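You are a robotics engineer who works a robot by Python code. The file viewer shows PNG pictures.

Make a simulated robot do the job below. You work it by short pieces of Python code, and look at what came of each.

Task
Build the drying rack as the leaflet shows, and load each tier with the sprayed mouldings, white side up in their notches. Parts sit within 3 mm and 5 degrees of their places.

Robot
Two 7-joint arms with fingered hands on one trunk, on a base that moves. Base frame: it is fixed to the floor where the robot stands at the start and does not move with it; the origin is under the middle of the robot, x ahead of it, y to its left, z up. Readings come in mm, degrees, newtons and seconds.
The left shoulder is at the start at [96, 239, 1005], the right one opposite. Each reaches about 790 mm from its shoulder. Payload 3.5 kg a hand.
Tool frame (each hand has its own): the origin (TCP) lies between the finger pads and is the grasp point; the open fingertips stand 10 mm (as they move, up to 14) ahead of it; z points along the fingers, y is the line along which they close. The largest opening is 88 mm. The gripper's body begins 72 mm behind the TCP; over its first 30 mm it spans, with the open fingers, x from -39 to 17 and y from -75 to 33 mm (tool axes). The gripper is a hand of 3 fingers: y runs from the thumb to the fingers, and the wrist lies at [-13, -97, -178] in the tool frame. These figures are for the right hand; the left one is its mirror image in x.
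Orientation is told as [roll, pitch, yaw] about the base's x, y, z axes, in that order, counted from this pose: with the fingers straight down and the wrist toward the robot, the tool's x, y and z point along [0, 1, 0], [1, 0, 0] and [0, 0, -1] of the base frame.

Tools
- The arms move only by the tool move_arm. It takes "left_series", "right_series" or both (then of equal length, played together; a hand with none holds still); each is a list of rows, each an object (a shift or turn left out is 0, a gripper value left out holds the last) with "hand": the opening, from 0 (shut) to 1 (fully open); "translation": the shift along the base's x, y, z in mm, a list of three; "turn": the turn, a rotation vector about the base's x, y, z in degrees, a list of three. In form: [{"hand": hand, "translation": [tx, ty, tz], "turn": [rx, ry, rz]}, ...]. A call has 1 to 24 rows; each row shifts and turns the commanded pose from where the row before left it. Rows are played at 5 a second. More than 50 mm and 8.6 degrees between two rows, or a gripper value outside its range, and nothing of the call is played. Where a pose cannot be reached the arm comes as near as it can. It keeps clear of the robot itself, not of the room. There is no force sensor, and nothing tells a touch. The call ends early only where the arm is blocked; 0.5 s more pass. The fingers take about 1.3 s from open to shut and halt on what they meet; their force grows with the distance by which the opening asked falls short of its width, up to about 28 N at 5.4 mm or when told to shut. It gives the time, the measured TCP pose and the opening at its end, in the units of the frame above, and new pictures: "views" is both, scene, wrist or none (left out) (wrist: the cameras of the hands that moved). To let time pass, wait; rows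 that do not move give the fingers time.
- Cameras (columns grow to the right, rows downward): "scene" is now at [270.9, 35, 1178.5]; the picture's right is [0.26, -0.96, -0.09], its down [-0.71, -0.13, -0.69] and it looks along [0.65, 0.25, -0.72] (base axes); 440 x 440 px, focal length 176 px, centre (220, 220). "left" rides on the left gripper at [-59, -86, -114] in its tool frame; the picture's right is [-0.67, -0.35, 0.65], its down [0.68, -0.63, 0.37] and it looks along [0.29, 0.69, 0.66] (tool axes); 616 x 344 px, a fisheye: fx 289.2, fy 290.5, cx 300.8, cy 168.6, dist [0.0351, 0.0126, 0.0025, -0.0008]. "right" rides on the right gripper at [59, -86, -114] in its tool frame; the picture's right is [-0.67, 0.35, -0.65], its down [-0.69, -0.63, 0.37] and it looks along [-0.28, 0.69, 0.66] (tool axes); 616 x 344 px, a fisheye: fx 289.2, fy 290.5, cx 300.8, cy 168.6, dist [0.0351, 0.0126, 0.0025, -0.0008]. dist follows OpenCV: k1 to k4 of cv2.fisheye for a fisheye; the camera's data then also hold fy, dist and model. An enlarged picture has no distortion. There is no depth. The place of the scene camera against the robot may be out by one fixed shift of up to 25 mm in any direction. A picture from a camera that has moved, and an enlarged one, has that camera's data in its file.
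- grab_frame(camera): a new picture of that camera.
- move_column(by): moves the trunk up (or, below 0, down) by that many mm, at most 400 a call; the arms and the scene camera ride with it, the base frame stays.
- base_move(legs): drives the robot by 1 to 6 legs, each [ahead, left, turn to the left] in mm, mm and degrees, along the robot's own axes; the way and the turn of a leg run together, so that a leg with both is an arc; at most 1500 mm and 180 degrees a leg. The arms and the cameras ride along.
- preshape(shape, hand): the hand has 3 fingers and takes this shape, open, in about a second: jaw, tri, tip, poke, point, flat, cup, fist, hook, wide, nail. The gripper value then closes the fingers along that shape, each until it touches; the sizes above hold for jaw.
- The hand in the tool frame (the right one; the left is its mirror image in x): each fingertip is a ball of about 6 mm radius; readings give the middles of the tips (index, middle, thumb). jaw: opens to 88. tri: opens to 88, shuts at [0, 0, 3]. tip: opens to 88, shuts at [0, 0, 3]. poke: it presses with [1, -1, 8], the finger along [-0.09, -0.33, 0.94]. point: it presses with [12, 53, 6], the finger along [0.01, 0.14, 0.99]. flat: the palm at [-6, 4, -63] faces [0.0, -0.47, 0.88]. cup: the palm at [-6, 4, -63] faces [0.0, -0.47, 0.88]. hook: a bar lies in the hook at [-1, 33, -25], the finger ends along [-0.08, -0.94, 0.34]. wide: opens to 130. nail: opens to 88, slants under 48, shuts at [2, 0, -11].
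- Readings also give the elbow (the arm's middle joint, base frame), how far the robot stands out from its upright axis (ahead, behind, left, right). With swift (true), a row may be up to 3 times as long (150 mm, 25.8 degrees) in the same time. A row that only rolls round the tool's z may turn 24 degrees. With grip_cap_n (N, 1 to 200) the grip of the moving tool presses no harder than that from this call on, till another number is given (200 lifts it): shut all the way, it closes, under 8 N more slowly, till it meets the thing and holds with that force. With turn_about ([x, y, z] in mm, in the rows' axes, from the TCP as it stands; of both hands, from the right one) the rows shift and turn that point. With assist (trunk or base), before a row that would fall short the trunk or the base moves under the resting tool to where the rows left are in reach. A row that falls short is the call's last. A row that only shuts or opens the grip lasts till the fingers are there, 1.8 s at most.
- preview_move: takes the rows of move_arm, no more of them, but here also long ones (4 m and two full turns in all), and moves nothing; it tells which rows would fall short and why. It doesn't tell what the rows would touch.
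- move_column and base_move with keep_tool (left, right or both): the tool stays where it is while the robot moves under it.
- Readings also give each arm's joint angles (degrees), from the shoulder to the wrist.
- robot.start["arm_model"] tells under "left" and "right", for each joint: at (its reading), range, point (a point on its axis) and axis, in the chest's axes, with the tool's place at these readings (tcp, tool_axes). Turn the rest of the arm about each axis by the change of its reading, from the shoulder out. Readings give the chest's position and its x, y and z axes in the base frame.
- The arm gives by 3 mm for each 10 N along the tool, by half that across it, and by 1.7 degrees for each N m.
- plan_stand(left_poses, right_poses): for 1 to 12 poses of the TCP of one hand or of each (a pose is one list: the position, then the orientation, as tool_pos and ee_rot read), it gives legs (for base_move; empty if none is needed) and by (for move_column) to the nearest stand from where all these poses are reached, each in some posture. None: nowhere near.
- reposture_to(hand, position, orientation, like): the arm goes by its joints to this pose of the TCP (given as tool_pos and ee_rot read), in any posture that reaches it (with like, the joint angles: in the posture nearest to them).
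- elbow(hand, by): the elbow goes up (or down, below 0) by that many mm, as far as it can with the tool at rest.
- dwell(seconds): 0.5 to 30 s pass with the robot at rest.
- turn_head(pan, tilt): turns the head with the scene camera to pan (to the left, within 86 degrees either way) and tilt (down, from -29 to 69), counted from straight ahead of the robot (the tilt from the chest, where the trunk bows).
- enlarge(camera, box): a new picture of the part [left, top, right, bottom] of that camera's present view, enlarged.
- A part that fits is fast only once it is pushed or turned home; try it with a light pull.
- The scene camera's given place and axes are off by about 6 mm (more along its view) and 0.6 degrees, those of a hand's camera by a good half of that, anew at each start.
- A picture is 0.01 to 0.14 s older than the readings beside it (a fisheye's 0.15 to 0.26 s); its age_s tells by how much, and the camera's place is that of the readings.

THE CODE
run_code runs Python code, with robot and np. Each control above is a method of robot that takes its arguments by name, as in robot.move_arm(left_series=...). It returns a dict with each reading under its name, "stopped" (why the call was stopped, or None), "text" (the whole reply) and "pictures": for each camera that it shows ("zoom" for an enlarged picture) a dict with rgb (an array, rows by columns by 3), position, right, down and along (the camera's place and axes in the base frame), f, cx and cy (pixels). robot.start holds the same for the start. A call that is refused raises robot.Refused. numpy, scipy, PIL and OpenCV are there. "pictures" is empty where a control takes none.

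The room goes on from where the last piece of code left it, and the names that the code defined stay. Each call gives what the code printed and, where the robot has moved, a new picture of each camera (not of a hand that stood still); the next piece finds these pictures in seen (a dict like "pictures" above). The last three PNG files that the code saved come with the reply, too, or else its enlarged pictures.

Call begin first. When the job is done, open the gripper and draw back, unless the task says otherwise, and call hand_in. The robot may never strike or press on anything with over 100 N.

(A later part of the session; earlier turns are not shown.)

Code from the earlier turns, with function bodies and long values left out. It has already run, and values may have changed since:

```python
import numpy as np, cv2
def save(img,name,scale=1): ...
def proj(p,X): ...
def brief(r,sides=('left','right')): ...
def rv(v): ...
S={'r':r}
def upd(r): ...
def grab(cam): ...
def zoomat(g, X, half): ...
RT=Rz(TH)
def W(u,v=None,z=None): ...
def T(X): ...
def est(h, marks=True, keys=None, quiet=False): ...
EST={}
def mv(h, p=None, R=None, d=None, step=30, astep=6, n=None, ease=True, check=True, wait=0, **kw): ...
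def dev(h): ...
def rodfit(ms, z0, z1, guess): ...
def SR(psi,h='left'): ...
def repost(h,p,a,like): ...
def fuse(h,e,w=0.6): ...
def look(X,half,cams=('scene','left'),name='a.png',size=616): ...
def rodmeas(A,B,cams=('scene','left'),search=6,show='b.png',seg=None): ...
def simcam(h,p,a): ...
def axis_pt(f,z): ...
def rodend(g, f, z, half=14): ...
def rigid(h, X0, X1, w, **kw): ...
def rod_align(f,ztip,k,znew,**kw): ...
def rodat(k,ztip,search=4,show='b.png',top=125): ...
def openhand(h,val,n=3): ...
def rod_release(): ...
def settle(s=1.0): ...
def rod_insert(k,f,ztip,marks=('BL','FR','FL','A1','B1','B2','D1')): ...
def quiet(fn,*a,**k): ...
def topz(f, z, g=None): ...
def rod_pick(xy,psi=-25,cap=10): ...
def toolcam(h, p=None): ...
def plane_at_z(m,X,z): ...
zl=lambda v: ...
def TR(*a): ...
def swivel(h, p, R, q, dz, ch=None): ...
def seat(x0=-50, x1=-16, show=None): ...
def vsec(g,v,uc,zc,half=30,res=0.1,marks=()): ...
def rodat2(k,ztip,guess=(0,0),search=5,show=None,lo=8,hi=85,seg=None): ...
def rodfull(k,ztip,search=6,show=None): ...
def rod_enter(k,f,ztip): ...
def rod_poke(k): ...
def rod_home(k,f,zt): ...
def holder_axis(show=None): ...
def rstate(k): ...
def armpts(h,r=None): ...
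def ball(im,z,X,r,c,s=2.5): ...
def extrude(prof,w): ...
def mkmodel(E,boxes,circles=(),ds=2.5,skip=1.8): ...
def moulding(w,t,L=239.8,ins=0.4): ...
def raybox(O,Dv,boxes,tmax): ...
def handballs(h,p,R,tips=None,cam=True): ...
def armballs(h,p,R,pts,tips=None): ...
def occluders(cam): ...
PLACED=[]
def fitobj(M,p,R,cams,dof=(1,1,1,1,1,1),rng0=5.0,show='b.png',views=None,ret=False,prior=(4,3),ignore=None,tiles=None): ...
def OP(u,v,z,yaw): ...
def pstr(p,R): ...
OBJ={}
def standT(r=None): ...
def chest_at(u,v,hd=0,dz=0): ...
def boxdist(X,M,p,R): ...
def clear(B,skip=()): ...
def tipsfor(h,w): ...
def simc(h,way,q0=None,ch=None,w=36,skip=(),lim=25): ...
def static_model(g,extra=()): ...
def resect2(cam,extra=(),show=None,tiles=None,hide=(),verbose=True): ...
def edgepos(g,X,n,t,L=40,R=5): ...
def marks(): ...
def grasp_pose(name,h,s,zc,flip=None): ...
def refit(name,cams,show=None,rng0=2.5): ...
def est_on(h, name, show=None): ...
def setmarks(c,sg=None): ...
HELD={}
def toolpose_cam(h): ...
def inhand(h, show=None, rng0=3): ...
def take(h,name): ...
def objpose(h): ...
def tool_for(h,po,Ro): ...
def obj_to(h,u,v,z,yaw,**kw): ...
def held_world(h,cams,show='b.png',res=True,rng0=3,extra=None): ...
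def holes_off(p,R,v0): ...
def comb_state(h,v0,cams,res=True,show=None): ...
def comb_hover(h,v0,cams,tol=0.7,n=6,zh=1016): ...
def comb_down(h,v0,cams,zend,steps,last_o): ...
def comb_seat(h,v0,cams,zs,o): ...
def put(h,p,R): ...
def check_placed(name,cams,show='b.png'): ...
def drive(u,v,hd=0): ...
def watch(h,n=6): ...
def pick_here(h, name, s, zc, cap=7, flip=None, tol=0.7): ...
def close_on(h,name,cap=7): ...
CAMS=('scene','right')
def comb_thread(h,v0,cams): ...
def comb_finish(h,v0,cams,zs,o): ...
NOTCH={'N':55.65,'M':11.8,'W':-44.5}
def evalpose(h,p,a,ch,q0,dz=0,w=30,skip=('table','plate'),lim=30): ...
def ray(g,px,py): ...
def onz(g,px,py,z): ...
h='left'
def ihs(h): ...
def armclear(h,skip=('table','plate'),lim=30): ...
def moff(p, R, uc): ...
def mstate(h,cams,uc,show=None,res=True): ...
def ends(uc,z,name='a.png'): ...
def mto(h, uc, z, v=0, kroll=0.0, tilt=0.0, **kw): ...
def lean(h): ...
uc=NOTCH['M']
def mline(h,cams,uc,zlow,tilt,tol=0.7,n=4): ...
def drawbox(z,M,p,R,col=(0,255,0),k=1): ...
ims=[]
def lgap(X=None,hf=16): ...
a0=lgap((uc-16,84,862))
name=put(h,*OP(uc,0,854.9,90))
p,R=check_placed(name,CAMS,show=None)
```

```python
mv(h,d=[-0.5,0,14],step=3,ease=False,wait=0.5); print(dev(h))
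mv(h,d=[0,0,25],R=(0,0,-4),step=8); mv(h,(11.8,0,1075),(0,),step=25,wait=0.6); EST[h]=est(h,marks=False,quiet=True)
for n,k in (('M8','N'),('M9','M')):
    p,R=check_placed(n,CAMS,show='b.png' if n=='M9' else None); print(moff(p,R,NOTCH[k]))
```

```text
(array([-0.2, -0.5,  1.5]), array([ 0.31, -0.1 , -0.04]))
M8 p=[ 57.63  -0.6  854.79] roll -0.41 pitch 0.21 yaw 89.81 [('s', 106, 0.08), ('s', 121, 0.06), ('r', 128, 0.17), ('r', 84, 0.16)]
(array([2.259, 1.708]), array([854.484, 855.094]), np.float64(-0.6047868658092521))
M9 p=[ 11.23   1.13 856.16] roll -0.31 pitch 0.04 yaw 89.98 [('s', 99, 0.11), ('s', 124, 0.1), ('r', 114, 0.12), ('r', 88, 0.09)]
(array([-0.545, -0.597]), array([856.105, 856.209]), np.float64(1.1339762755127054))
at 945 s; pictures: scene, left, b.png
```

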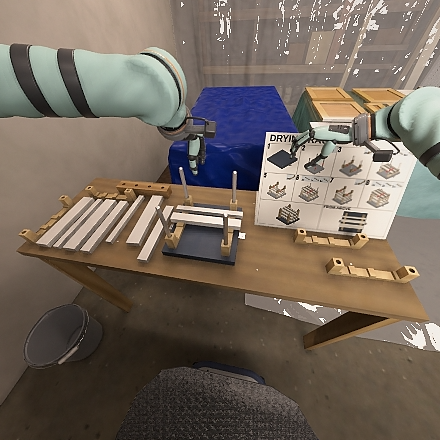

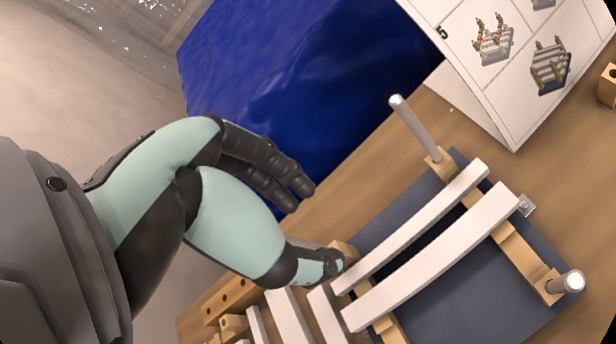

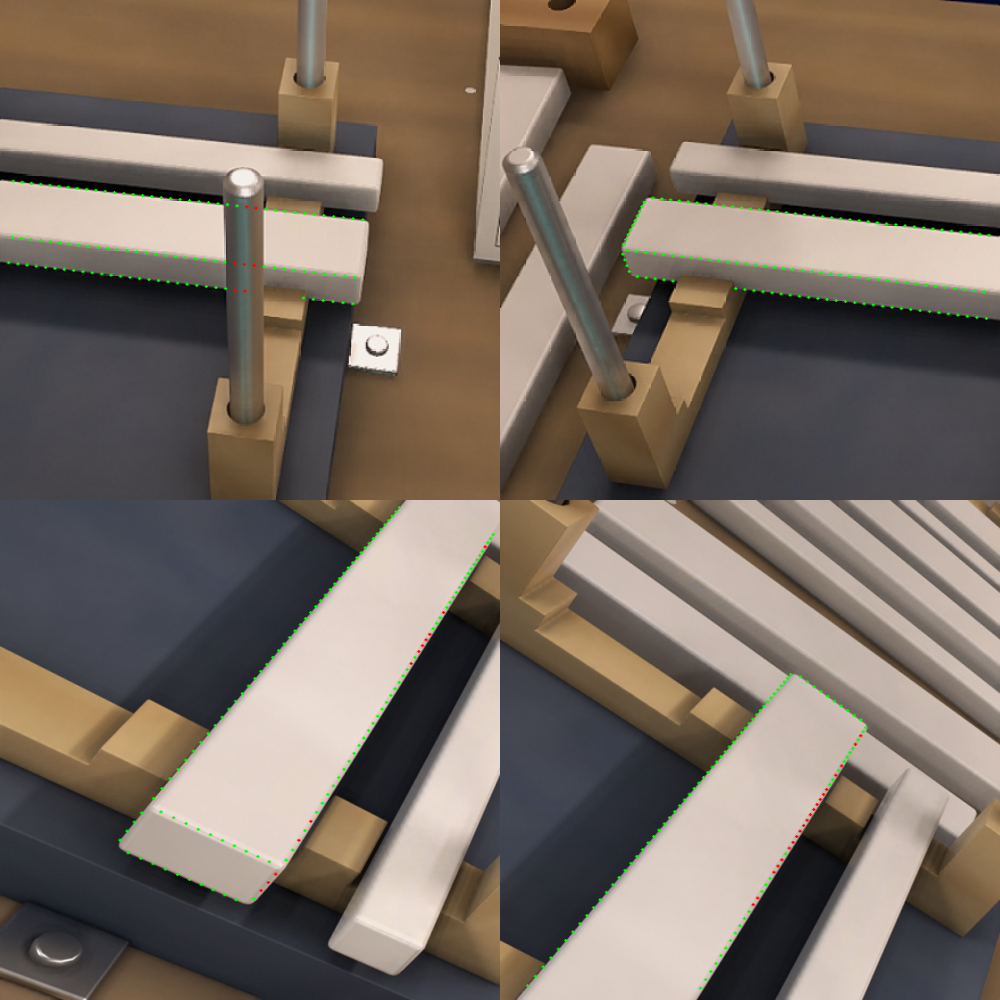

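```python
C3=('scene','right','left')
for c in C3: resect2(c)
for n in ('A','B','M8','M9'):
    M,p,R=OBJ[n]; PLACED[:]=[o for k,o in OBJ.items() if k!=n]
    p2,R2=fitobj(M,p,R,C3,rng0=3,show='b.png' if n=='M8' else None); print(n,pstr(p2,R2),S['fit'][0])
ims=[cv2.resize(zoomat(grab('left'),W(X),22)['rgb'],(500,500)) for X in ((55.65,-84,865),(11.8,-84,865))]+[cv2.resize(zoomat(grab('right'),W(40,-96,860),25)['rgb'],(500,500))]
save(np.hstack(ims),'a.png')
```

```text
resect2 scene [-0.38 -0.11 -0.08  0.02  0.    0.02] [('s', 98, 0.1), ('s', 93, 0.16), ('s', 118, 0.09), ('s', 115, 0.15), ('s', 135, 0.12)]
resect2 right [ 0.41  0.78  1.   -0.03 -0.06 -0.07] [('r', 99, 0.07), ('r', 142, 0.05), ('r', 128, 0.03), ('r', 166, 0.08), ('r', 141, 0.06)]
resect2 left [-0.94 -0.03  0.51  0.   -0.05  0.06] [('l', 17, 0.06), ('l', 92, 0.04), ('l', 186, 0.11)]
A p=[  0.62 -84.39 844.04] roll 0.11 pitch -0.01 yaw 0.02 [('s', 111, 0.14), ('s', 119, 0.21), ('r', 189, 0.08), ('r', 127, 0.1), ('l', 88, 0.05), ('l', 76, 0.16)]
B p=[  0.65  84.59 843.87] roll 0.15 pitch -0.05 yaw -0.02 [('s', 236, 0.17), ('s', 249, 0.12), ('r', 178, 0.11), ('r', 146, 0.13), ('l', 69, 0.1)]
M8 p=[ 57.95  -0.45 854.68] roll -1.46 pitch 0.25 yaw 89.79 [('s', 107, 0.11), ('s', 121, 0.07), ('r', 100, 0.21), ('r', 56, 0.19), ('l', 94, 0.22), ('l', 95, 0.13)]
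M9 p=[ 11.42   1.36 856.11] roll -0.84 pitch 0.02 yaw 89.97 [('s', 98, 0.15), ('s', 125, 0.09), ('r', 108, 0.1), ('r', 85, 0.07), ('l', 107, 0.09), ('l', 101, 0.07)]
at 945 s; pictures: b.png, a.png
```

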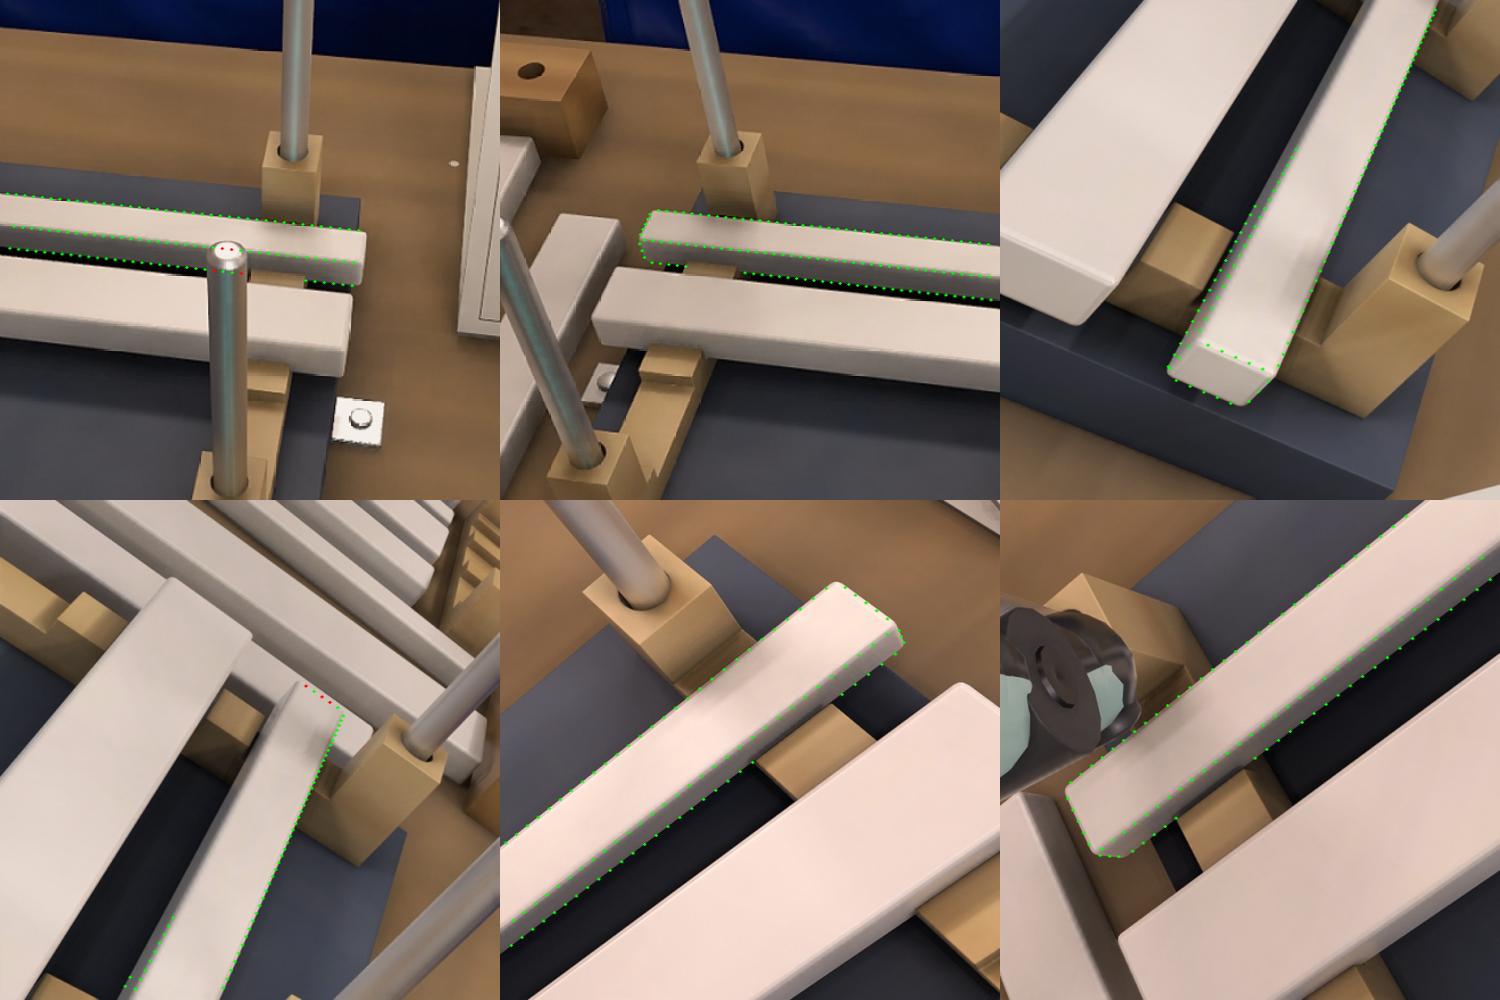

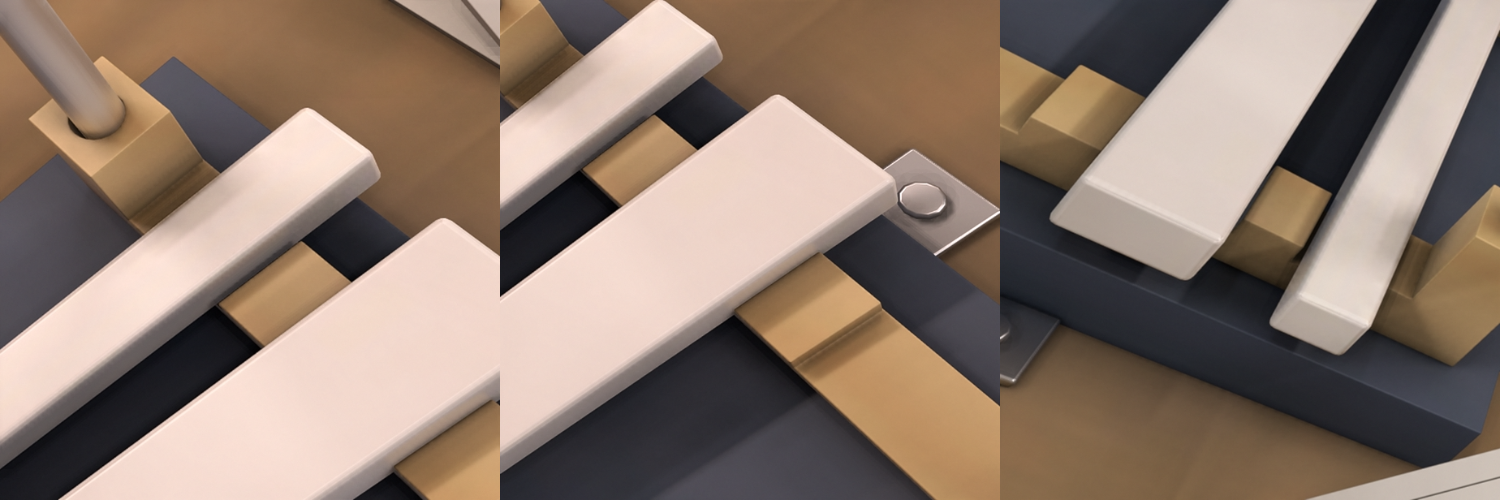

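```python
OBJ['A']=(OBJ['A'][0],)+OP(0.6,-84.4,843.95,0); OBJ['B']=(OBJ['B'][0],)+OP(0.6,84.55,843.9,0)
OBJ['M8']=(OBJ['M8'][0],)+OP(57.8,-0.5,854.8,89.8); OBJ['M9']=(OBJ['M9'][0],)+OP(11.35,1.25,856.1,90)
brief(S['r'],(h,))
simc(h,[((22,234,1075),(-87,)),((22,234,940),(-87,)),((22,234,835.5),(-87,))],w=50,lim=40)
for n,p in (('M7',(-30,167)),('M5',(15.5,314.5)),('M4',(-30,368)),('M3',(-30,427)),('M2',(-30,479)),('M1',(-30,534)),('E',(-45,590))):
    for st in ((-553,-135),(-580,50),(-580,200)):
        print(n,st,evalpose(h,p+(833,),(-90,),chest_at(*st),[80,45,-60,100,110,-90,0],w=40,lim=-50))
save(np.zeros((8,8,3),np.uint8),'a.png')
```

```text
t=944.9 stopped=None base=[143.2, -51.6, 8.7] chest=[162.7, -51.5, 1143.4]
 left pos=[686.5, 156.0, 1074.6] rot=[-0.1, 0.0, 8.0] w=35.4 q=[114.8, 60.9, -90.7, 103.0, 99.6, -79.9, 94.5] elbow=[397.0, 370.5, 1280.6]
[  22.  234. 1075.] (-87,) [  88.   63.  -55.   43.  164. -126.  -37.] err 0.0 m 0 elb [-247.  292. 1188.] {}
[ 22. 234. 940.] (-87,) [  72.   60.  -52.   47.  152. -108.  -53.] err 0.0 m 11 elb [-256.  302. 1119.] {}
[ 22. 234. 836.] (-87,) [  66.   51.  -52.   35.  146. -101.  -67.] err 0.0 m 18 elb [-247.  276. 1070.] {'M6': (1.6, 22), 'M7': (10.9, 2), 'table': (5.6, 0), 'M5': (30.3, 24)}
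M7 (-553, -135) q [ 52.  61. -46.  72. 137. -88. -55.] e 0.0 m 27 elb [-296.  321. 1054.] {}
M7 (-580, 50) q [ 62.  42. -50.  73. 119. -80. -37.] e 0.0 m 44 elb [-260.  416. 1028.] {}
M7 (-580, 200) q [ 70.  22. -53.  62. 108. -75. -28.] e 0.0 m 44 elb [-229.  458. 1024.] {}
M5 (-553, -135) q [  65.   51.  -37.   22.  141. -119.  -72.] e 26.7 m 20 elb [-242.  272. 1072.] {}
M5 (-580, 50) q [ 65.  45. -47.  45. 135. -96. -58.] e 0.0 m 29 elb [-256.  426. 1052.] {}
M5 (-580, 200) q [ 68.  34. -49.  54. 123. -85. -45.] e 0.0 m 41 elb [-236.  521. 1038.] {}
M4 (-553, -135) q [  60.   60.  -48.   27.  155. -118.  -76.] e 18.4 m 8 elb [-274.  309. 1076.] {}
M4 (-580, 50) q [ 57.  57. -46.  59. 139. -94. -58.] e 0.0 m 25 elb [-301.  486. 1054.] {}
M4 (-580, 200) q [ 60.  47. -49.  73. 124. -82. -41.] e 0.0 m 39 elb [-274.  592. 1034.] {}
M3 (-553, -135) q [  60.   67.  -61.   29.  164. -116.  -81.] e 56.9 m 0 elb [-291.  328. 1089.] {}
M3 (-580, 50) q [  58.   57.  -46.   47.  144. -102.  -65.] e 0.0 m 19 elb [-298.  486. 1061.] {}
M3 (-580, 200) q [ 58.  52. -47.  70. 130. -86. -48.] e 0.0 m 34 elb [-288.  615. 1042.] {}
M2 (-553, -135) q [  58.   71.  -66.   31.  164. -107.  -90.] e 76.1 m 0 elb [-309.  343. 1097.] {}
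M2 (-580, 50) q [  64.   53.  -46.   26.  148. -112.  -74.] e 0.0 m 16 elb [-276.  464. 1070.] {}
M2 (-580, 200) q [ 57.  55. -46.  65. 135. -90. -54.] e 0.0 m 28 elb [-297.  630. 1049.] {}
M1 (-553, -135) q [  53.   66.   40.    3.   64. -119.  -99.] e 156.6 m 0 elb [-322.  353. 1103.] {}
M1 (-580, 50) q [  62.   54.  -34.   22.  142. -123.  -72.] e 31.6 m 20 elb [-281.  472. 1072.] {}
M1 (-580, 200) q [ 57.  57. -46.  57. 140. -96. -60.] e 0.0 m 23 elb [-301.  637. 1056.] {}
E (-553, -135) q [  63.   63.  -76.    2.  157. -164.  -65.] e 324.2 m 0 elb [-276.  314. 1083.] {}
E (-580, 50) q [  58.   60.  -35.   26.  149. -129.  -70.] e 59.6 m 14 elb [-303.  496. 1074.] {}
E (-580, 200) q [  55.   61.  -45.   51.  145. -101.  -66.] e 0.0 m 18 elb [-313.  651. 1063.] {}
at 945 s; pictures: a.png
```

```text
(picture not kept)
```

```python
pts=np.array([[55,-120,860],[55,120,860],[-45,-120,860],[-45,120,860],[55,-120,970],[55,120,970],[-45,-120,970],[-45,120,970],[-45,-120,1045],[-45,120,1045]],float)
for p,a in (((95,-270,1060),(72,-25)),((70,-270,1090),(72,-27)),((60,-280,1090),(72,-30))):
    g=simcam('right',p,a); print(p,a,T(g['position']).round(),proj(g,W(pts)).round().astype(int).tolist())
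OBSP=((70,-275,1090),(72,-28))
mv('right',*OBSP,step=15,wait=0.5)
mv(h,(-20,0,1085),(0,),step=20)
drive(-560,200); upd(robot.turn_head(pan=0,tilt=45))
simc(h,[((0,280,1075),(-45,)),((22,234,1000),(-87,)),((22,234,835.5),(-87,))],w=50,lim=40)
brief(S['r'],('left','right'))
```

```text
(95, -270, 1060) (72, -25) [  -2. -367. 1123.] [[130, 201], [169, 110], [57, 155], [125, 77], [180, 140], [206, 66], [97, 79], [161, 28], [142, 12], [191, -7]]
(70, -270, 1090) (72, -27) [ -28. -369. 1149.] [[133, 229], [165, 134], [62, 188], [122, 103], [180, 176], [201, 93], [100, 121], [157, 56], [141, 61], [185, 22]]
(60, -280, 1090) (72, -30) [ -39. -382. 1142.] [[134, 235], [162, 143], [65, 195], [120, 112], [182, 182], [197, 102], [105, 128], [154, 67], [147, 70], [183, 34]]
stand [-556.3  199.4    0.3]
[  -0.  280. 1075.] (-45,) [103.  59. -77.  96. 113. -66.  35.] err 0.0 m 48 elb [-231.  587. 1237.] {}
[  22.  234. 1000.] (-87,) [ 91.  40. -66.  68. 135. -79. -22.] err 0.0 m 28 elb [-189.  517. 1155.] {}
[ 22. 234. 836.] (-87,) [ 76.  31. -68.  59. 125. -67. -38.] err 0.0 m 39 elb [-198.  499. 1064.] {'M6': (1.6, 22), 'table': (5.6, 0), 'M7': (10.9, 2), 'M5': (30.3, 24)}
t=951.3 stopped=None base=[97.3, 273.8, 8.3] chest=[114.9, 278.2, 1143.1]
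 left pos=[610.8, 475.4, 1085.1] rot=[-0.2, -0.1, 7.5] w=35.4 q=[117.5, 64.0, -90.7, 109.8, 101.6, -82.5, 98.9] elbow=[337.3, 710.0, 1291.8]
 right pos=[734.5, 214.0, 1090.5] rot=[0.0, -27.9, 79.4] w=30.4 q=[74.8, 55.1, -39.7, 71.2, 142.0, -72.2, -29.7] elbow=[468.1, -87.1, 1121.3]
at 951 s; pictures: scene, right, left
```

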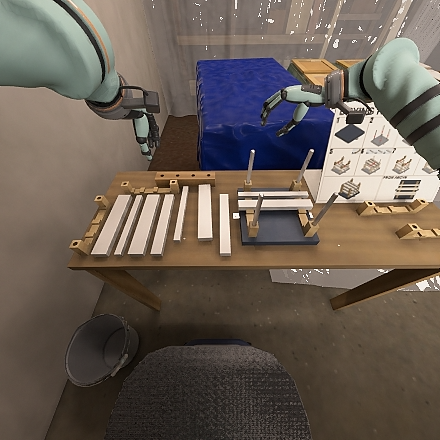

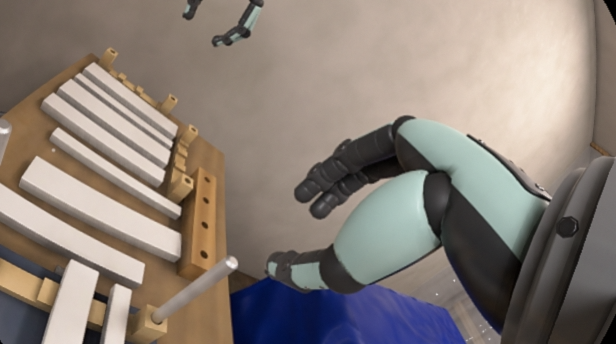

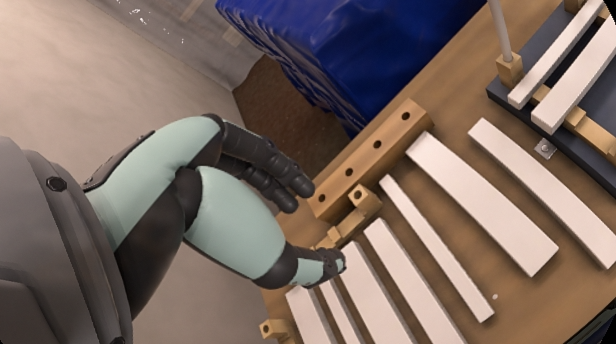

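```python
for c in C3: resect2(c,extra=[OBJ['A'],OBJ['B']])
new={}
for n in ('M7','M6','M5','M4','M3','M2','M1','E','F'):
    M,p,R=OBJ[n]; PLACED[:]=[o for k,o in OBJ.items() if k!=n]
    try:
        p2,R2=fitobj(M,p,R,('scene','right'),dof=(1,1,0,0,0,1),rng0=5,show=None)
        print(n,pstr(p2,R2),S['fit'][0]); new[n]=(M,p2,R2)
    except Exception as ex: print(n,repr(ex))
z=robot.enlarge(camera='scene',box=[60,155,250,275])['pictures']['zoom']; 
z=zoomat(grab('scene'),W(0,380,830),250)
for n,o in new.items(): im=drawbox(z,*o,k=1.6)
save(im,'a.png')
```

```text
resect2 scene [-0.45 -0.57  0.81 -0.01 -0.06 -0.03] [('s', 208, 0.16), ('s', 192, 0.13), ('s', 463, 0.13), ('s', 351, 0.11), ('s', 400, 0.13)]
resect2 right [-1.35 -1.47  4.15 -0.02 -0.04 -0.03] [('r', 182, 0.08)]
resect2 left [-1.73 -0.55  0.19 -0.06 -0.2   0.01] [('l', 279, 0.08)]
M7 p=[-29.69 166.9  819.9 ] roll 0.00 pitch 0.00 yaw 0.33 [('s', 108, 0.32), ('s', 98, 0.32), ('r', 73, 0.18)]
M6 p=[ 22.41 235.   819.9 ] roll 0.00 pitch 0.00 yaw 3.20 [('s', 78, 0.13), ('s', 62, 0.13), ('r', 61, 0.02), ('r', 78, 0.04)]
M5 p=[ 16.04 314.51 819.9 ] roll 0.00 pitch 0.00 yaw -0.38 [('s', 149, 0.09), ('s', 146, 0.12), ('r', 66, 0.24), ('r', 83, 0.31)]
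M4 p=[-30.2  368.38 819.9 ] roll 0.00 pitch 0.00 yaw 0.05 [('s', 150, 0.13), ('s', 143, 0.13), ('r', 72, 0.55), ('r', 80, 0.4)]
M3 p=[-29.84 427.95 819.9 ] roll 0.00 pitch 0.00 yaw 0.03 [('s', 160, 0.16), ('s', 148, 0.13), ('r', 37, 0.62), ('r', 55, 0.46)]
M2 p=[-30.   481.34 819.9 ] roll 0.00 pitch 0.00 yaw 0.07 [('s', 140, 0.24), ('s', 137, 0.37), ('r', 41, 0.14), ('r', 46, 0.06)]
M1 p=[-29.89 535.27 819.9 ] roll 0.00 pitch 0.00 yaw 0.02 [('s', 160, 0.07), ('s', 149, 0.08), ('r', 45, 0.72), ('r', 61, 0.44)]
E p=[-45.19 590.91 819.9 ] roll 0.00 pitch 0.00 yaw -178.46 [('s', 296, 0.13), ('s', 308, 0.12), ('r', 131, 0.24), ('r', 116, 0.77)]
F p=[117.89 440.68 819.9 ] roll 0.00 pitch 0.00 yaw 92.29 [('s', 279, 0.26), ('s', 270, 0.2), ('r', 328, 0.22), ('r', 347, 0.24)]
at 951 s; pictures: a.png
```

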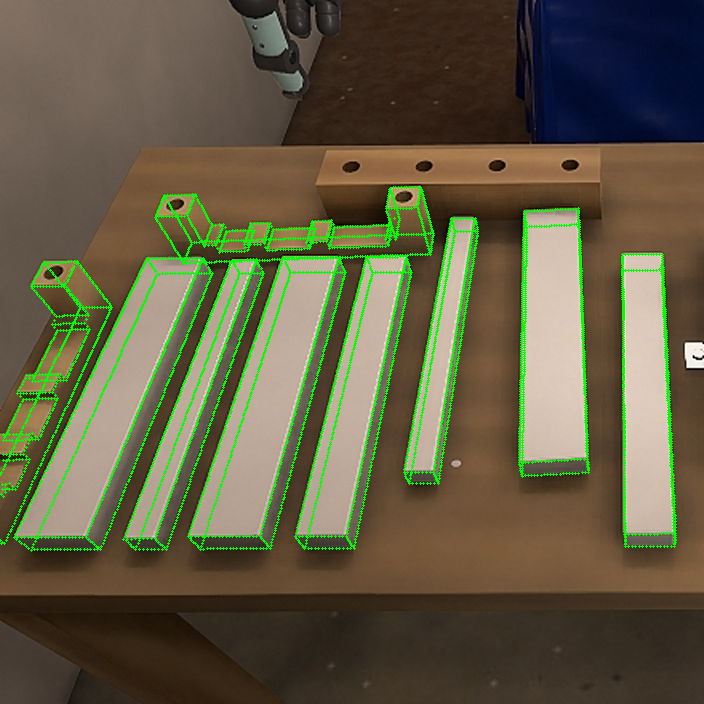

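```python
for n,o in new.items(): OBJ[n]=o
setmarks('E'); setmarks('F')
upd(robot.move_arm(left_series=[{'hand':0.60}]*2,grip_cap_n=200))
def yawof(name):
    R=OBJ[name][2]; return np.degrees(np.arctan2(*(RT.T@R[:,0])[[1,0]]))
def gpose(name,s,zc,pitch=0,flip=-90):
    p,R=grasp_pose(name,h,s,zc,flip); y=(yawof(name)-90-flip+90)%180-90+flip; return p,TR(y,pitch,0)
p,R=gpose('M6',0,15.5,-3)
mv(h,(0,280,1075),(-45,),step=25); mv(h,p+[0,0,150],R,step=25,wait=0.7); print(S['r']['left_fingertips'],S['r']['left_gripper_width'])
fuse(h,est(h,marks=False),0.5); fuse(h,est_on(h,'M6'),0.5)
mv(h,p+[0,0,45],R,step=20,wait=0.7); fuse(h,est_on(h,'M6'),0.5)
pick_here(h,'M6',0,15.5,flip=-90); p,R=gpose('M6',0,15.5,-3); print(p,T(EST[h][0])); brief(S['r'],(h,))
mv(h,p+[0,0,14],R,step=8,wait=0.6)
look(p,50,cams=('scene','left','right'),size=500)
```

```text
[[-5.0, 32.0, 2.7], [9.7, 33.0, 3.5], [0.7, -33.4, 3.5]] 51.9
est left cam [ 21.65 236.27 985.83] read [ 21.53 236.08 984.64] drot [ 0.05 -0.03  0.04]
est_on M6 sight [ 22.32 236.68 984.74] cam [ 21.65 236.27 985.83] read [ 21.53 236.08 984.64] [('l', 114, 0.12), ('l', 100, 0.1)]
est_on M6 sight [ 22.09 235.84 879.87] cam [ 21.58 235.57 879.35] read [ 21.71 234.54 879.94] [('l', 110, 0.07), ('l', 74, 0.07)]
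seen at p=[ 22.57 234.47 819.9 ] roll 0.00 pitch 0.00 yaw 3.27 dz -0.17 [('l', 110, 0.09), ('l', 74, 0.07)]
[ 22.572 234.468 835.4  ] [ 22.16  235.264 879.991]
t=959.8 stopped=None base=[97.3, 273.8, 8.3] chest=[116.4, 279.2, 1143.8]
 left pos=[664.8, 389.6, 879.2] rot=[-0.2, -3.1, -78.8] w=51.9 q=[77.4, 35.8, -64.5, 66.2, 126.2, -68.5, -33.5] elbow=[409.1, 641.2, 1079.1]
at 962 s; pictures: scene, left, a.png
```

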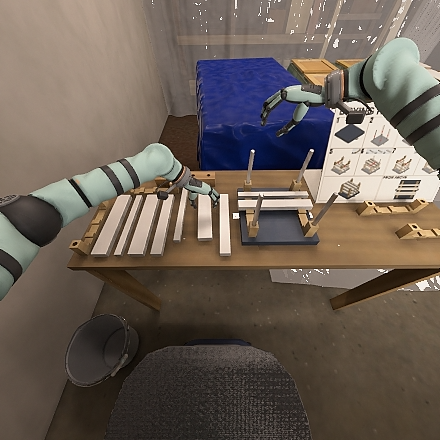

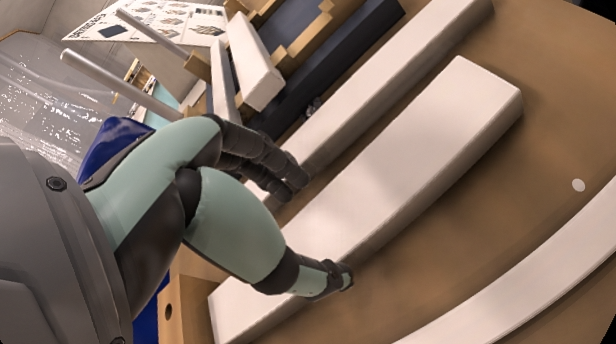

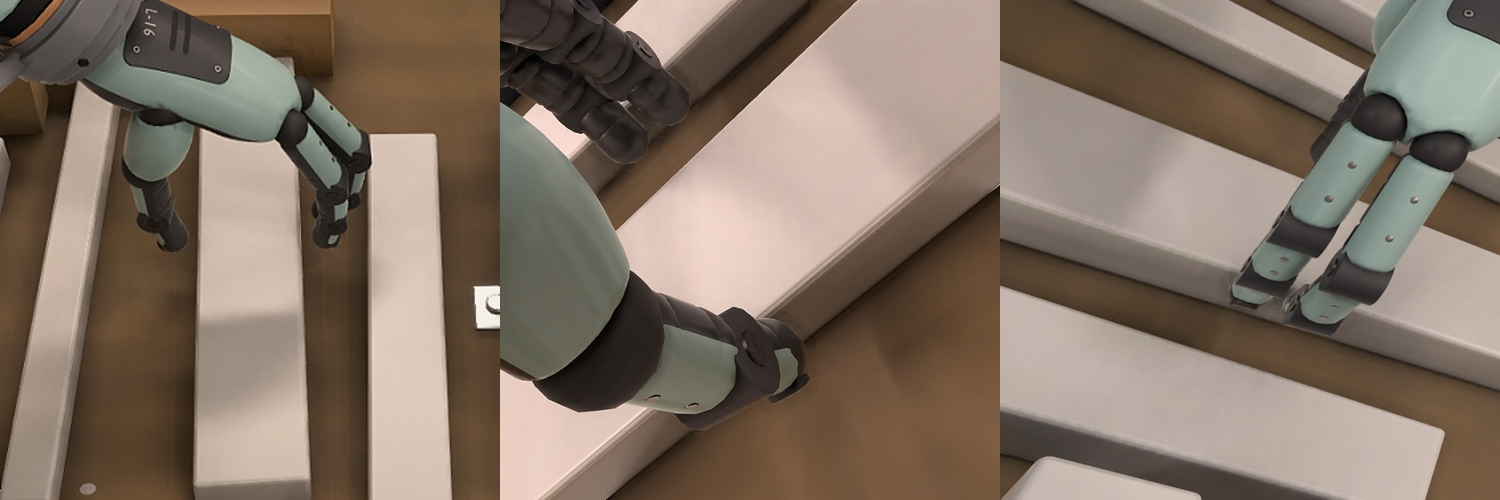

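```python
p,R=gpose('M6',-2.5,15.5,-3)
mv(h,p,R,step=4,wait=0.6); print(dev(h))
close_on(h,'M6',7)
mv(h,d=[-1,0,10],step=3,wait=0.6); print(ihs(h))
mv(h,d=[-3,0,45],step=8,wait=0.5); print(ihs(h))
look(T(EST[h][0]),50,cams=('scene','left','right'),size=500)
```

```text
(array([ 1.1, -0.8,  0.7]), array([ 0.42, -0.28, -0.05]))
closed 40.7 [[-5.2, 25.7, 3.1], [9.6, 25.8, 3.0], [0.1, -27.4, 2.4]]
((array([-1.11,  0.24, -0.6 ]), array([-0.11, -0.22, -0.16])), [('l', 99, 0.05), ('l', 59, 0.07)])
t=967.6 p [ 1.67 -0.92 14.72] rpy(world) [0.   0.54 3.14] [('l', 99, 0.07), ('l', 59, 0.05)] tips [[-5.2, 25.7, 3.1], [9.6, 25.8, 3.0], [0.1, -27.4, 2.4]]
t=969.8 p [ 1.77 -1.02 14.65] rpy(world) [0.12 0.62 3.08] [('l', 100, 0.07), ('l', 60, 0.05)] tips [[-5.2, 25.7, 3.1], [9.6, 25.8, 3.0], [0.1, -27.4, 2.4]]
at 970 s; pictures: scene, left, a.png
```

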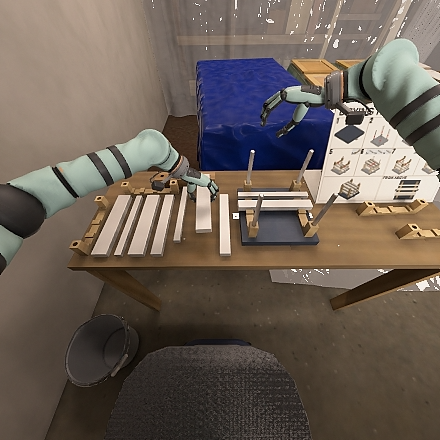

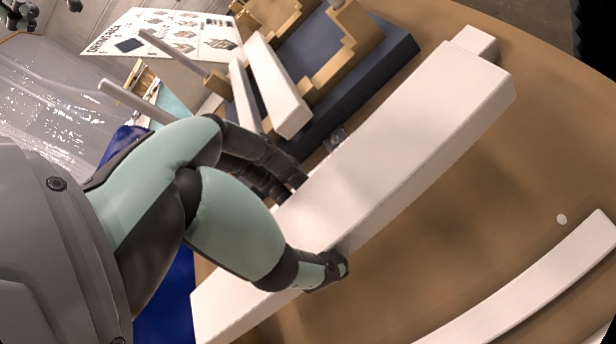

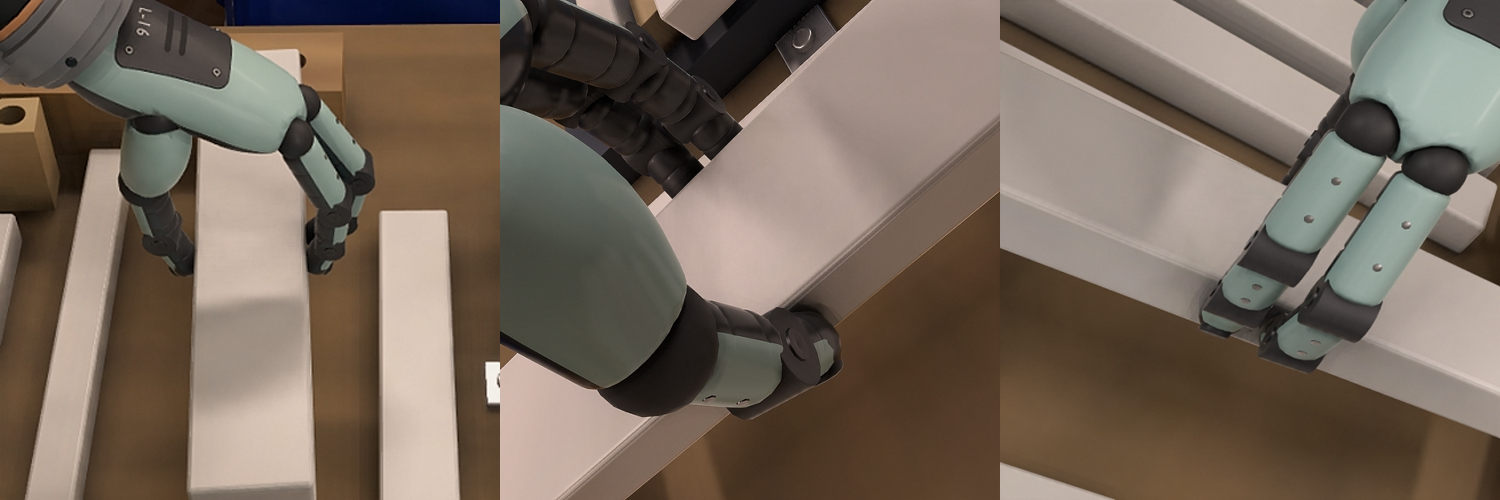

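```python
mv(h,d=[0,10,80],step=15)
simc(h,[((-10,300,1075),(-70,-3)),((-30,320,1075),(0,-3))])
mv(h,(-10,300,1075),(-70,-3),step=15,astep=4); mv(h,(-35,330,1075),(0,-3),step=15,astep=4,wait=0.6); print(ihs(h))
drive(-553,-135); upd(robot.turn_head(pan=10,tilt=40)); print(ihs(h))
uc=NOTCH['W']+0.5; mto(h,uc,1045,step=15,astep=2,wait=0.6); print(ihs(h),lean(h)); brief(S['r'],('left','right'))
mstate(h,CAMS,uc,show='b.png',res='v')
p,R=EST[h]; simc(h,[(T(p)-[0,0,100],(R,)),(T(p)-[0,0,190],(R,))],w=42,skip=('table','plate'),lim=30)
```

```text
[ -10.  300. 1075.] (-70, -3) [ 94.  61. -65.  91. 132. -71.  -2.] err 0.0 m 32 elb [-234.  606. 1201.] {}
[ -30.  320. 1075.] (0, -3) [115.  64. -89. 114.  96. -84. 106.] err 0.0 m 29 elb [-253.  593. 1282.] {}
t=978.6 p [ 2.22 -1.27 15.2 ] rpy(world) [ 0.14 -0.68 89.9 ] [('l', 98, 0.05), ('l', 54, 0.07)] tips [[-5.1, 24.9, 4.1], [10.3, 25.8, 3.3], [-0.5, -28.3, 3.3]]
stand [-552.8 -132.6   -0.1]
t=982.7 p [ 1.84 -1.04 15.47] rpy(world) [ 0.56  0.28 89.32] [('l', 100, 0.07), ('l', 63, 0.03)] tips [[-5.1, 24.9, 4.1], [10.3, 25.8, 3.3], [-0.5, -28.3, 3.3]]
t=984.3 p [ 1.88 -1.17 15.52] rpy(world) [ 0.79  0.03 89.93] [('l', 100, 0.07), ('l', 57, 0.03)] tips [[-5.1, 24.9, 4.1], [10.3, 25.8, 3.3], [-0.5, -28.3, 3.3]] [ 0.4 -2.6  0.3]
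t=984.3 stopped=None base=[146.8, -54.2, 7.9] chest=[163.0, -53.8, 1141.4]
 left pos=[632.9, 146.9, 1059.2] rot=[0.2, -2.5, 8.1] w=40.1 q=[113.6, 67.4, -89.0, 119.8, 94.5, -85.1, 108.1] elbow=[378.4, 389.0, 1274.8]
 right pos=[780.1, -122.3, 1089.6] rot=[0.0, -27.8, 79.1] w=30.4 q=[75.1, 55.3, -39.7, 71.6, 142.0, -72.1, -29.3] elbow=[513.2, -423.6, 1123.2]
resect2 scene [-0.11 -0.36 -0.34  0.05 -0.05  0.02] [('s', 150, 0.14), ('s', 125, 0.12), ('s', 371, 0.13), ('s', 327, 0.12), ('s', 382, 0.12)]
resect2 right [-0.97  1.02  0.71 -0.03  0.   -0.04] [('r', 212, 0.08), ('r', 388, 0.1), ('r', 253, 0.08), ('r', 435, 0.14), ('r', 366, 0.1)]
t=984 du(L,R) [-0.37 -0.31] z [1044.28 1044.31] v -0.70 roll 0.4 [('s', 80, 0.06), ('s', 90, 0.06), ('r', 93, 0.09), ('r', 90, 0.09)] {}
[-44.  -2. 960.]  [102.  63. -93. 121.  76. -81. 116.] err 0.0 m 23 elb [-236.  268. 1223.] {}
[-44.  -2. 870.]  [ 91.  57. -97. 117.  61. -78. 121.] err 0.0 m 27 elb [-221.  259. 1166.] {'M9': (3.5, 1)}
at 984 s; pictures: scene, right, left, b.png
```

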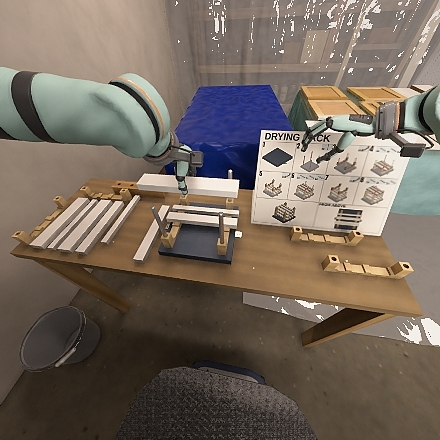

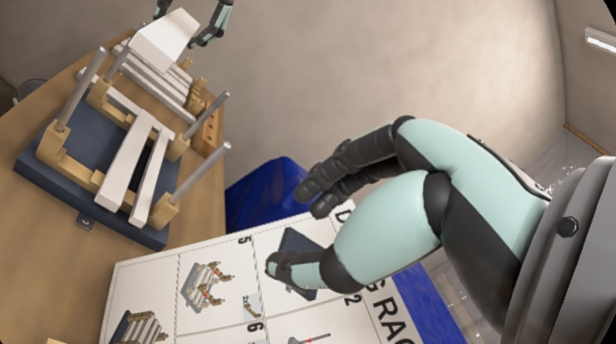

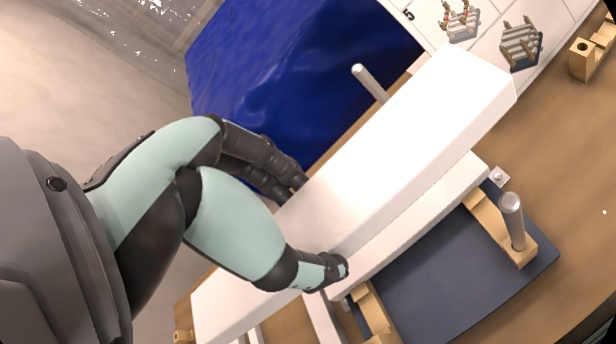

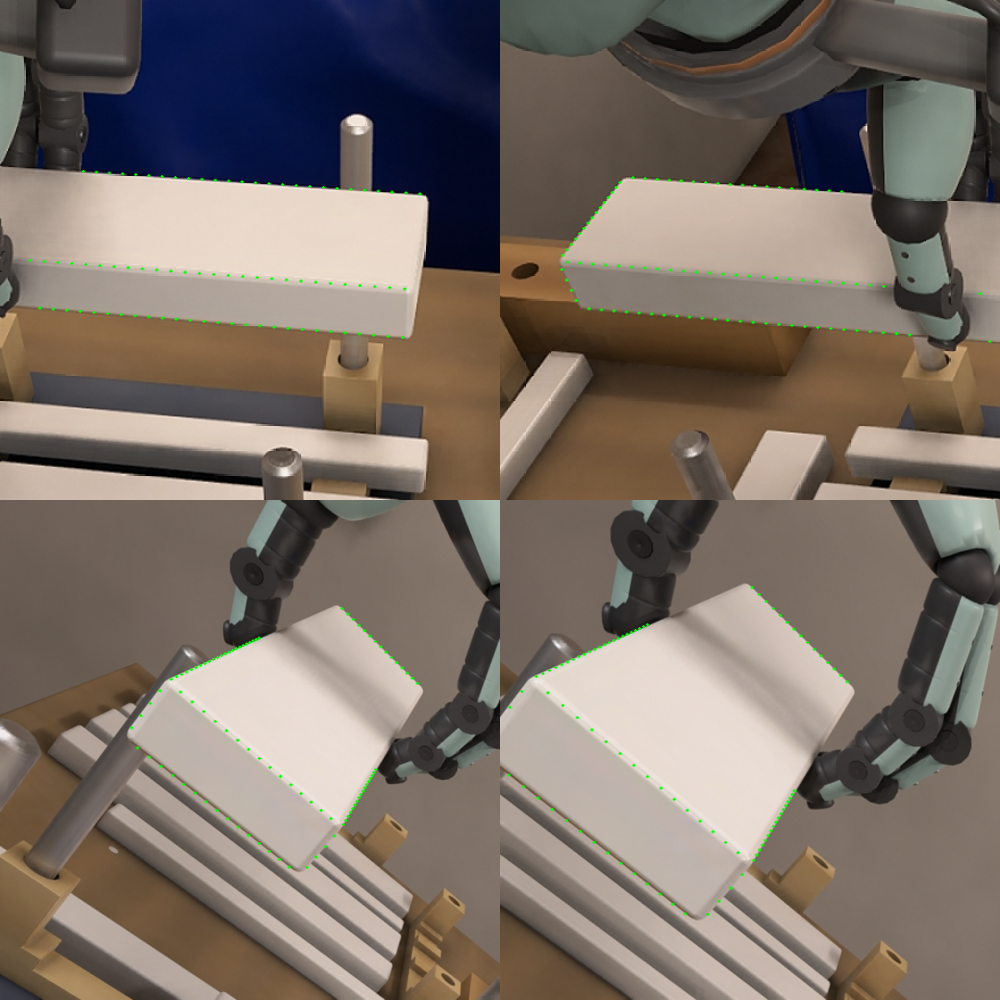

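```python
mto(h,uc+2,960,step=12,astep=1.5,wait=0.6); mstate(h,CAMS,uc)
mto(h,uc+1,900,step=10,astep=1.5,wait=0.6); mstate(h,CAMS,uc)
mto(h,uc,878,step=5,astep=1.5,wait=0.6); mstate(h,CAMS,uc); print(dev(h))
print(mline(h,CAMS,uc,865,0,tol=0.6),lean(h),dev(h))
save(np.hstack([lgap((uc-22,84,862),20),lgap((uc-22,-84,862),20),cv2.resize(zoomat(grab('right'),W(uc+10,-40,865),60)['rgb'],(500,500))]),'a.png')
```

```text
t=987 du(L,R) [2.96 0.07] z [958.35 962.86] v 0.03 roll 0.4 [('s', 64, 0.08), ('s', 62, 0.17), ('r', 137, 0.17), ('r', 113, 0.13)] {}
t=990 du(L,R) [-0.43  2.28] z [897.73 900.5 ] v -1.14 roll 1.7 [('s', 36, 0.07), ('s', 15, 0.05), ('r', 98, 0.1), ('r', 56, 0.03)] {}
t=992 du(L,R) [-1.26  0.11] z [877.34 877.84] v 0.54 roll 1.8 [('s', 36, 0.05), ('s', 6, 0.06), ('r', 93, 0.07), ('r', 48, 0.04)] {'M9': (15.4, 0)}
(array([-1.1,  0.1, -1.9]), array([-0.07,  0.06,  0.32]))
t=994 du(L,R) [1.08 0.21] z [866.09 864.56] v -0.23 roll -0.4 [('s', 39, 0.08), ('s', 6, 0.05), ('r', 94, 0.06), ('r', 44, 0.04)] {'M9': (7.0, 0)}
t=995 du(L,R) [ 0.38 -0.15] z [872.78 864.15] v 1.54 roll 0.2 [('s', 53, 0.12), ('s', 2, 0.55), ('r', 105, 0.09), ('r', 57, 0.1)] {'M9': (7.4, 0)}
t=997 du(L,R) [-0.22 -0.17] z [858.69 866.5 ] v -1.31 roll -0.1 [('s', 41, 0.07), ('s', 7, 0.05), ('r', 100, 0.06), ('r', 50, 0.04)] {'M9': (6.6, 0)}
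t=998 du(L,R) [0.44 0.43] z [864.79 864.19] v -0.13 roll -0.8 [('s', 40, 0.07), ('s', 6, 0.04), ('r', 91, 0.05), ('r', 45, 0.04)] {'M9': (6.9, 0)}
True [ 2.2 -2.7  0.2] (array([-0.5, -0.2, -1.2]), array([ 0.26, -0.24,  0.21]))
at 998 s; pictures: scene, left, a.png
```

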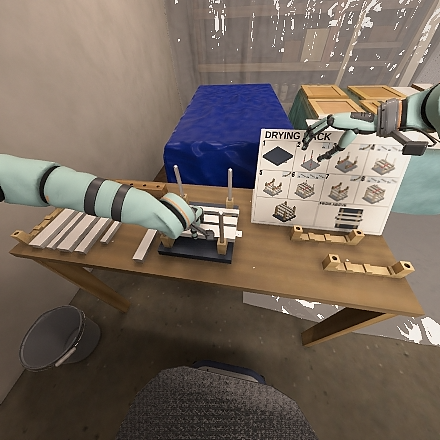

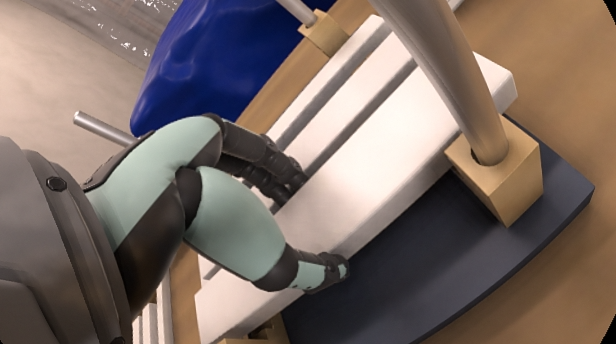

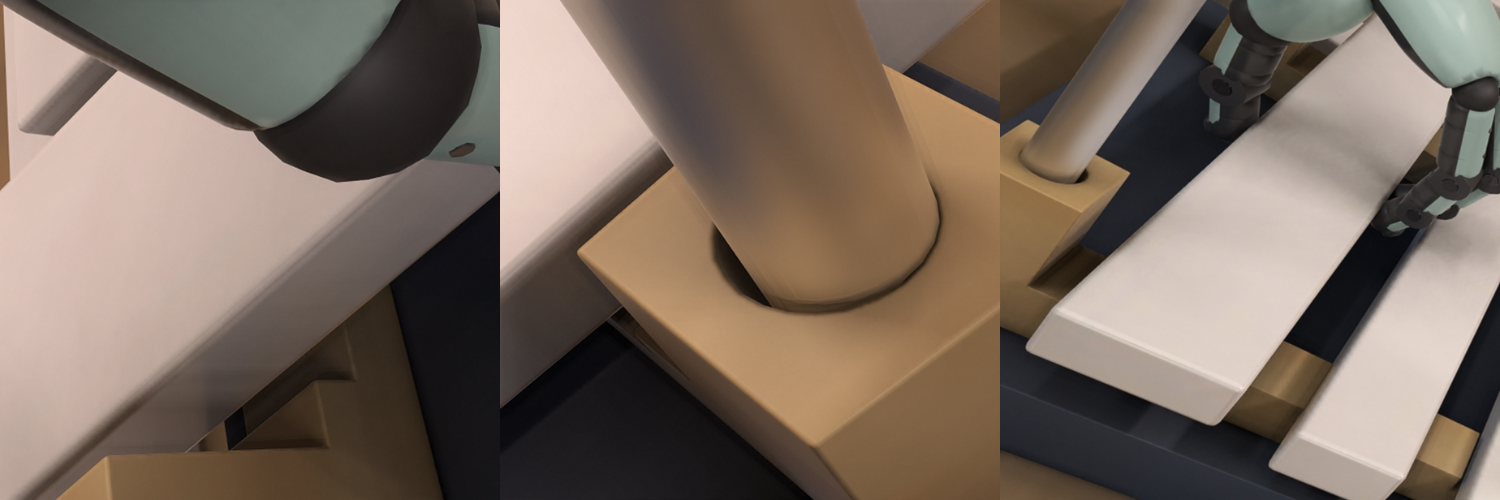

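```python
mv(h,d=[-0.4,0,-5.5],n=4,ease=False,wait=0.6); du,z,v=mstate(h,CAMS,uc); print(dev(h))
save(np.hstack([lgap((uc-22,84,862),20),cv2.resize(zoomat(grab('right'),W(uc,-90,862),35)['rgb'],(500,500)),cv2.resize(zoomat(grab('right'),W(uc+30,0,868),30)['rgb'],(500,500))]),'a.png')
```

```text
t=1000 du(L,R) [0.22 0.14] z [859.06 858.73] v 0.60 roll -0.7 [('s', 38, 0.05), ('s', 7, 0.04), ('r', 89, 0.09), ('r', 53, 0.08)] {'M9': (5.5, 1)}
(array([-0.3, -0.4, -0.6]), array([ 0.26, -0.24,  0.21]))
at 1000 s; pictures: scene, left, a.png
```

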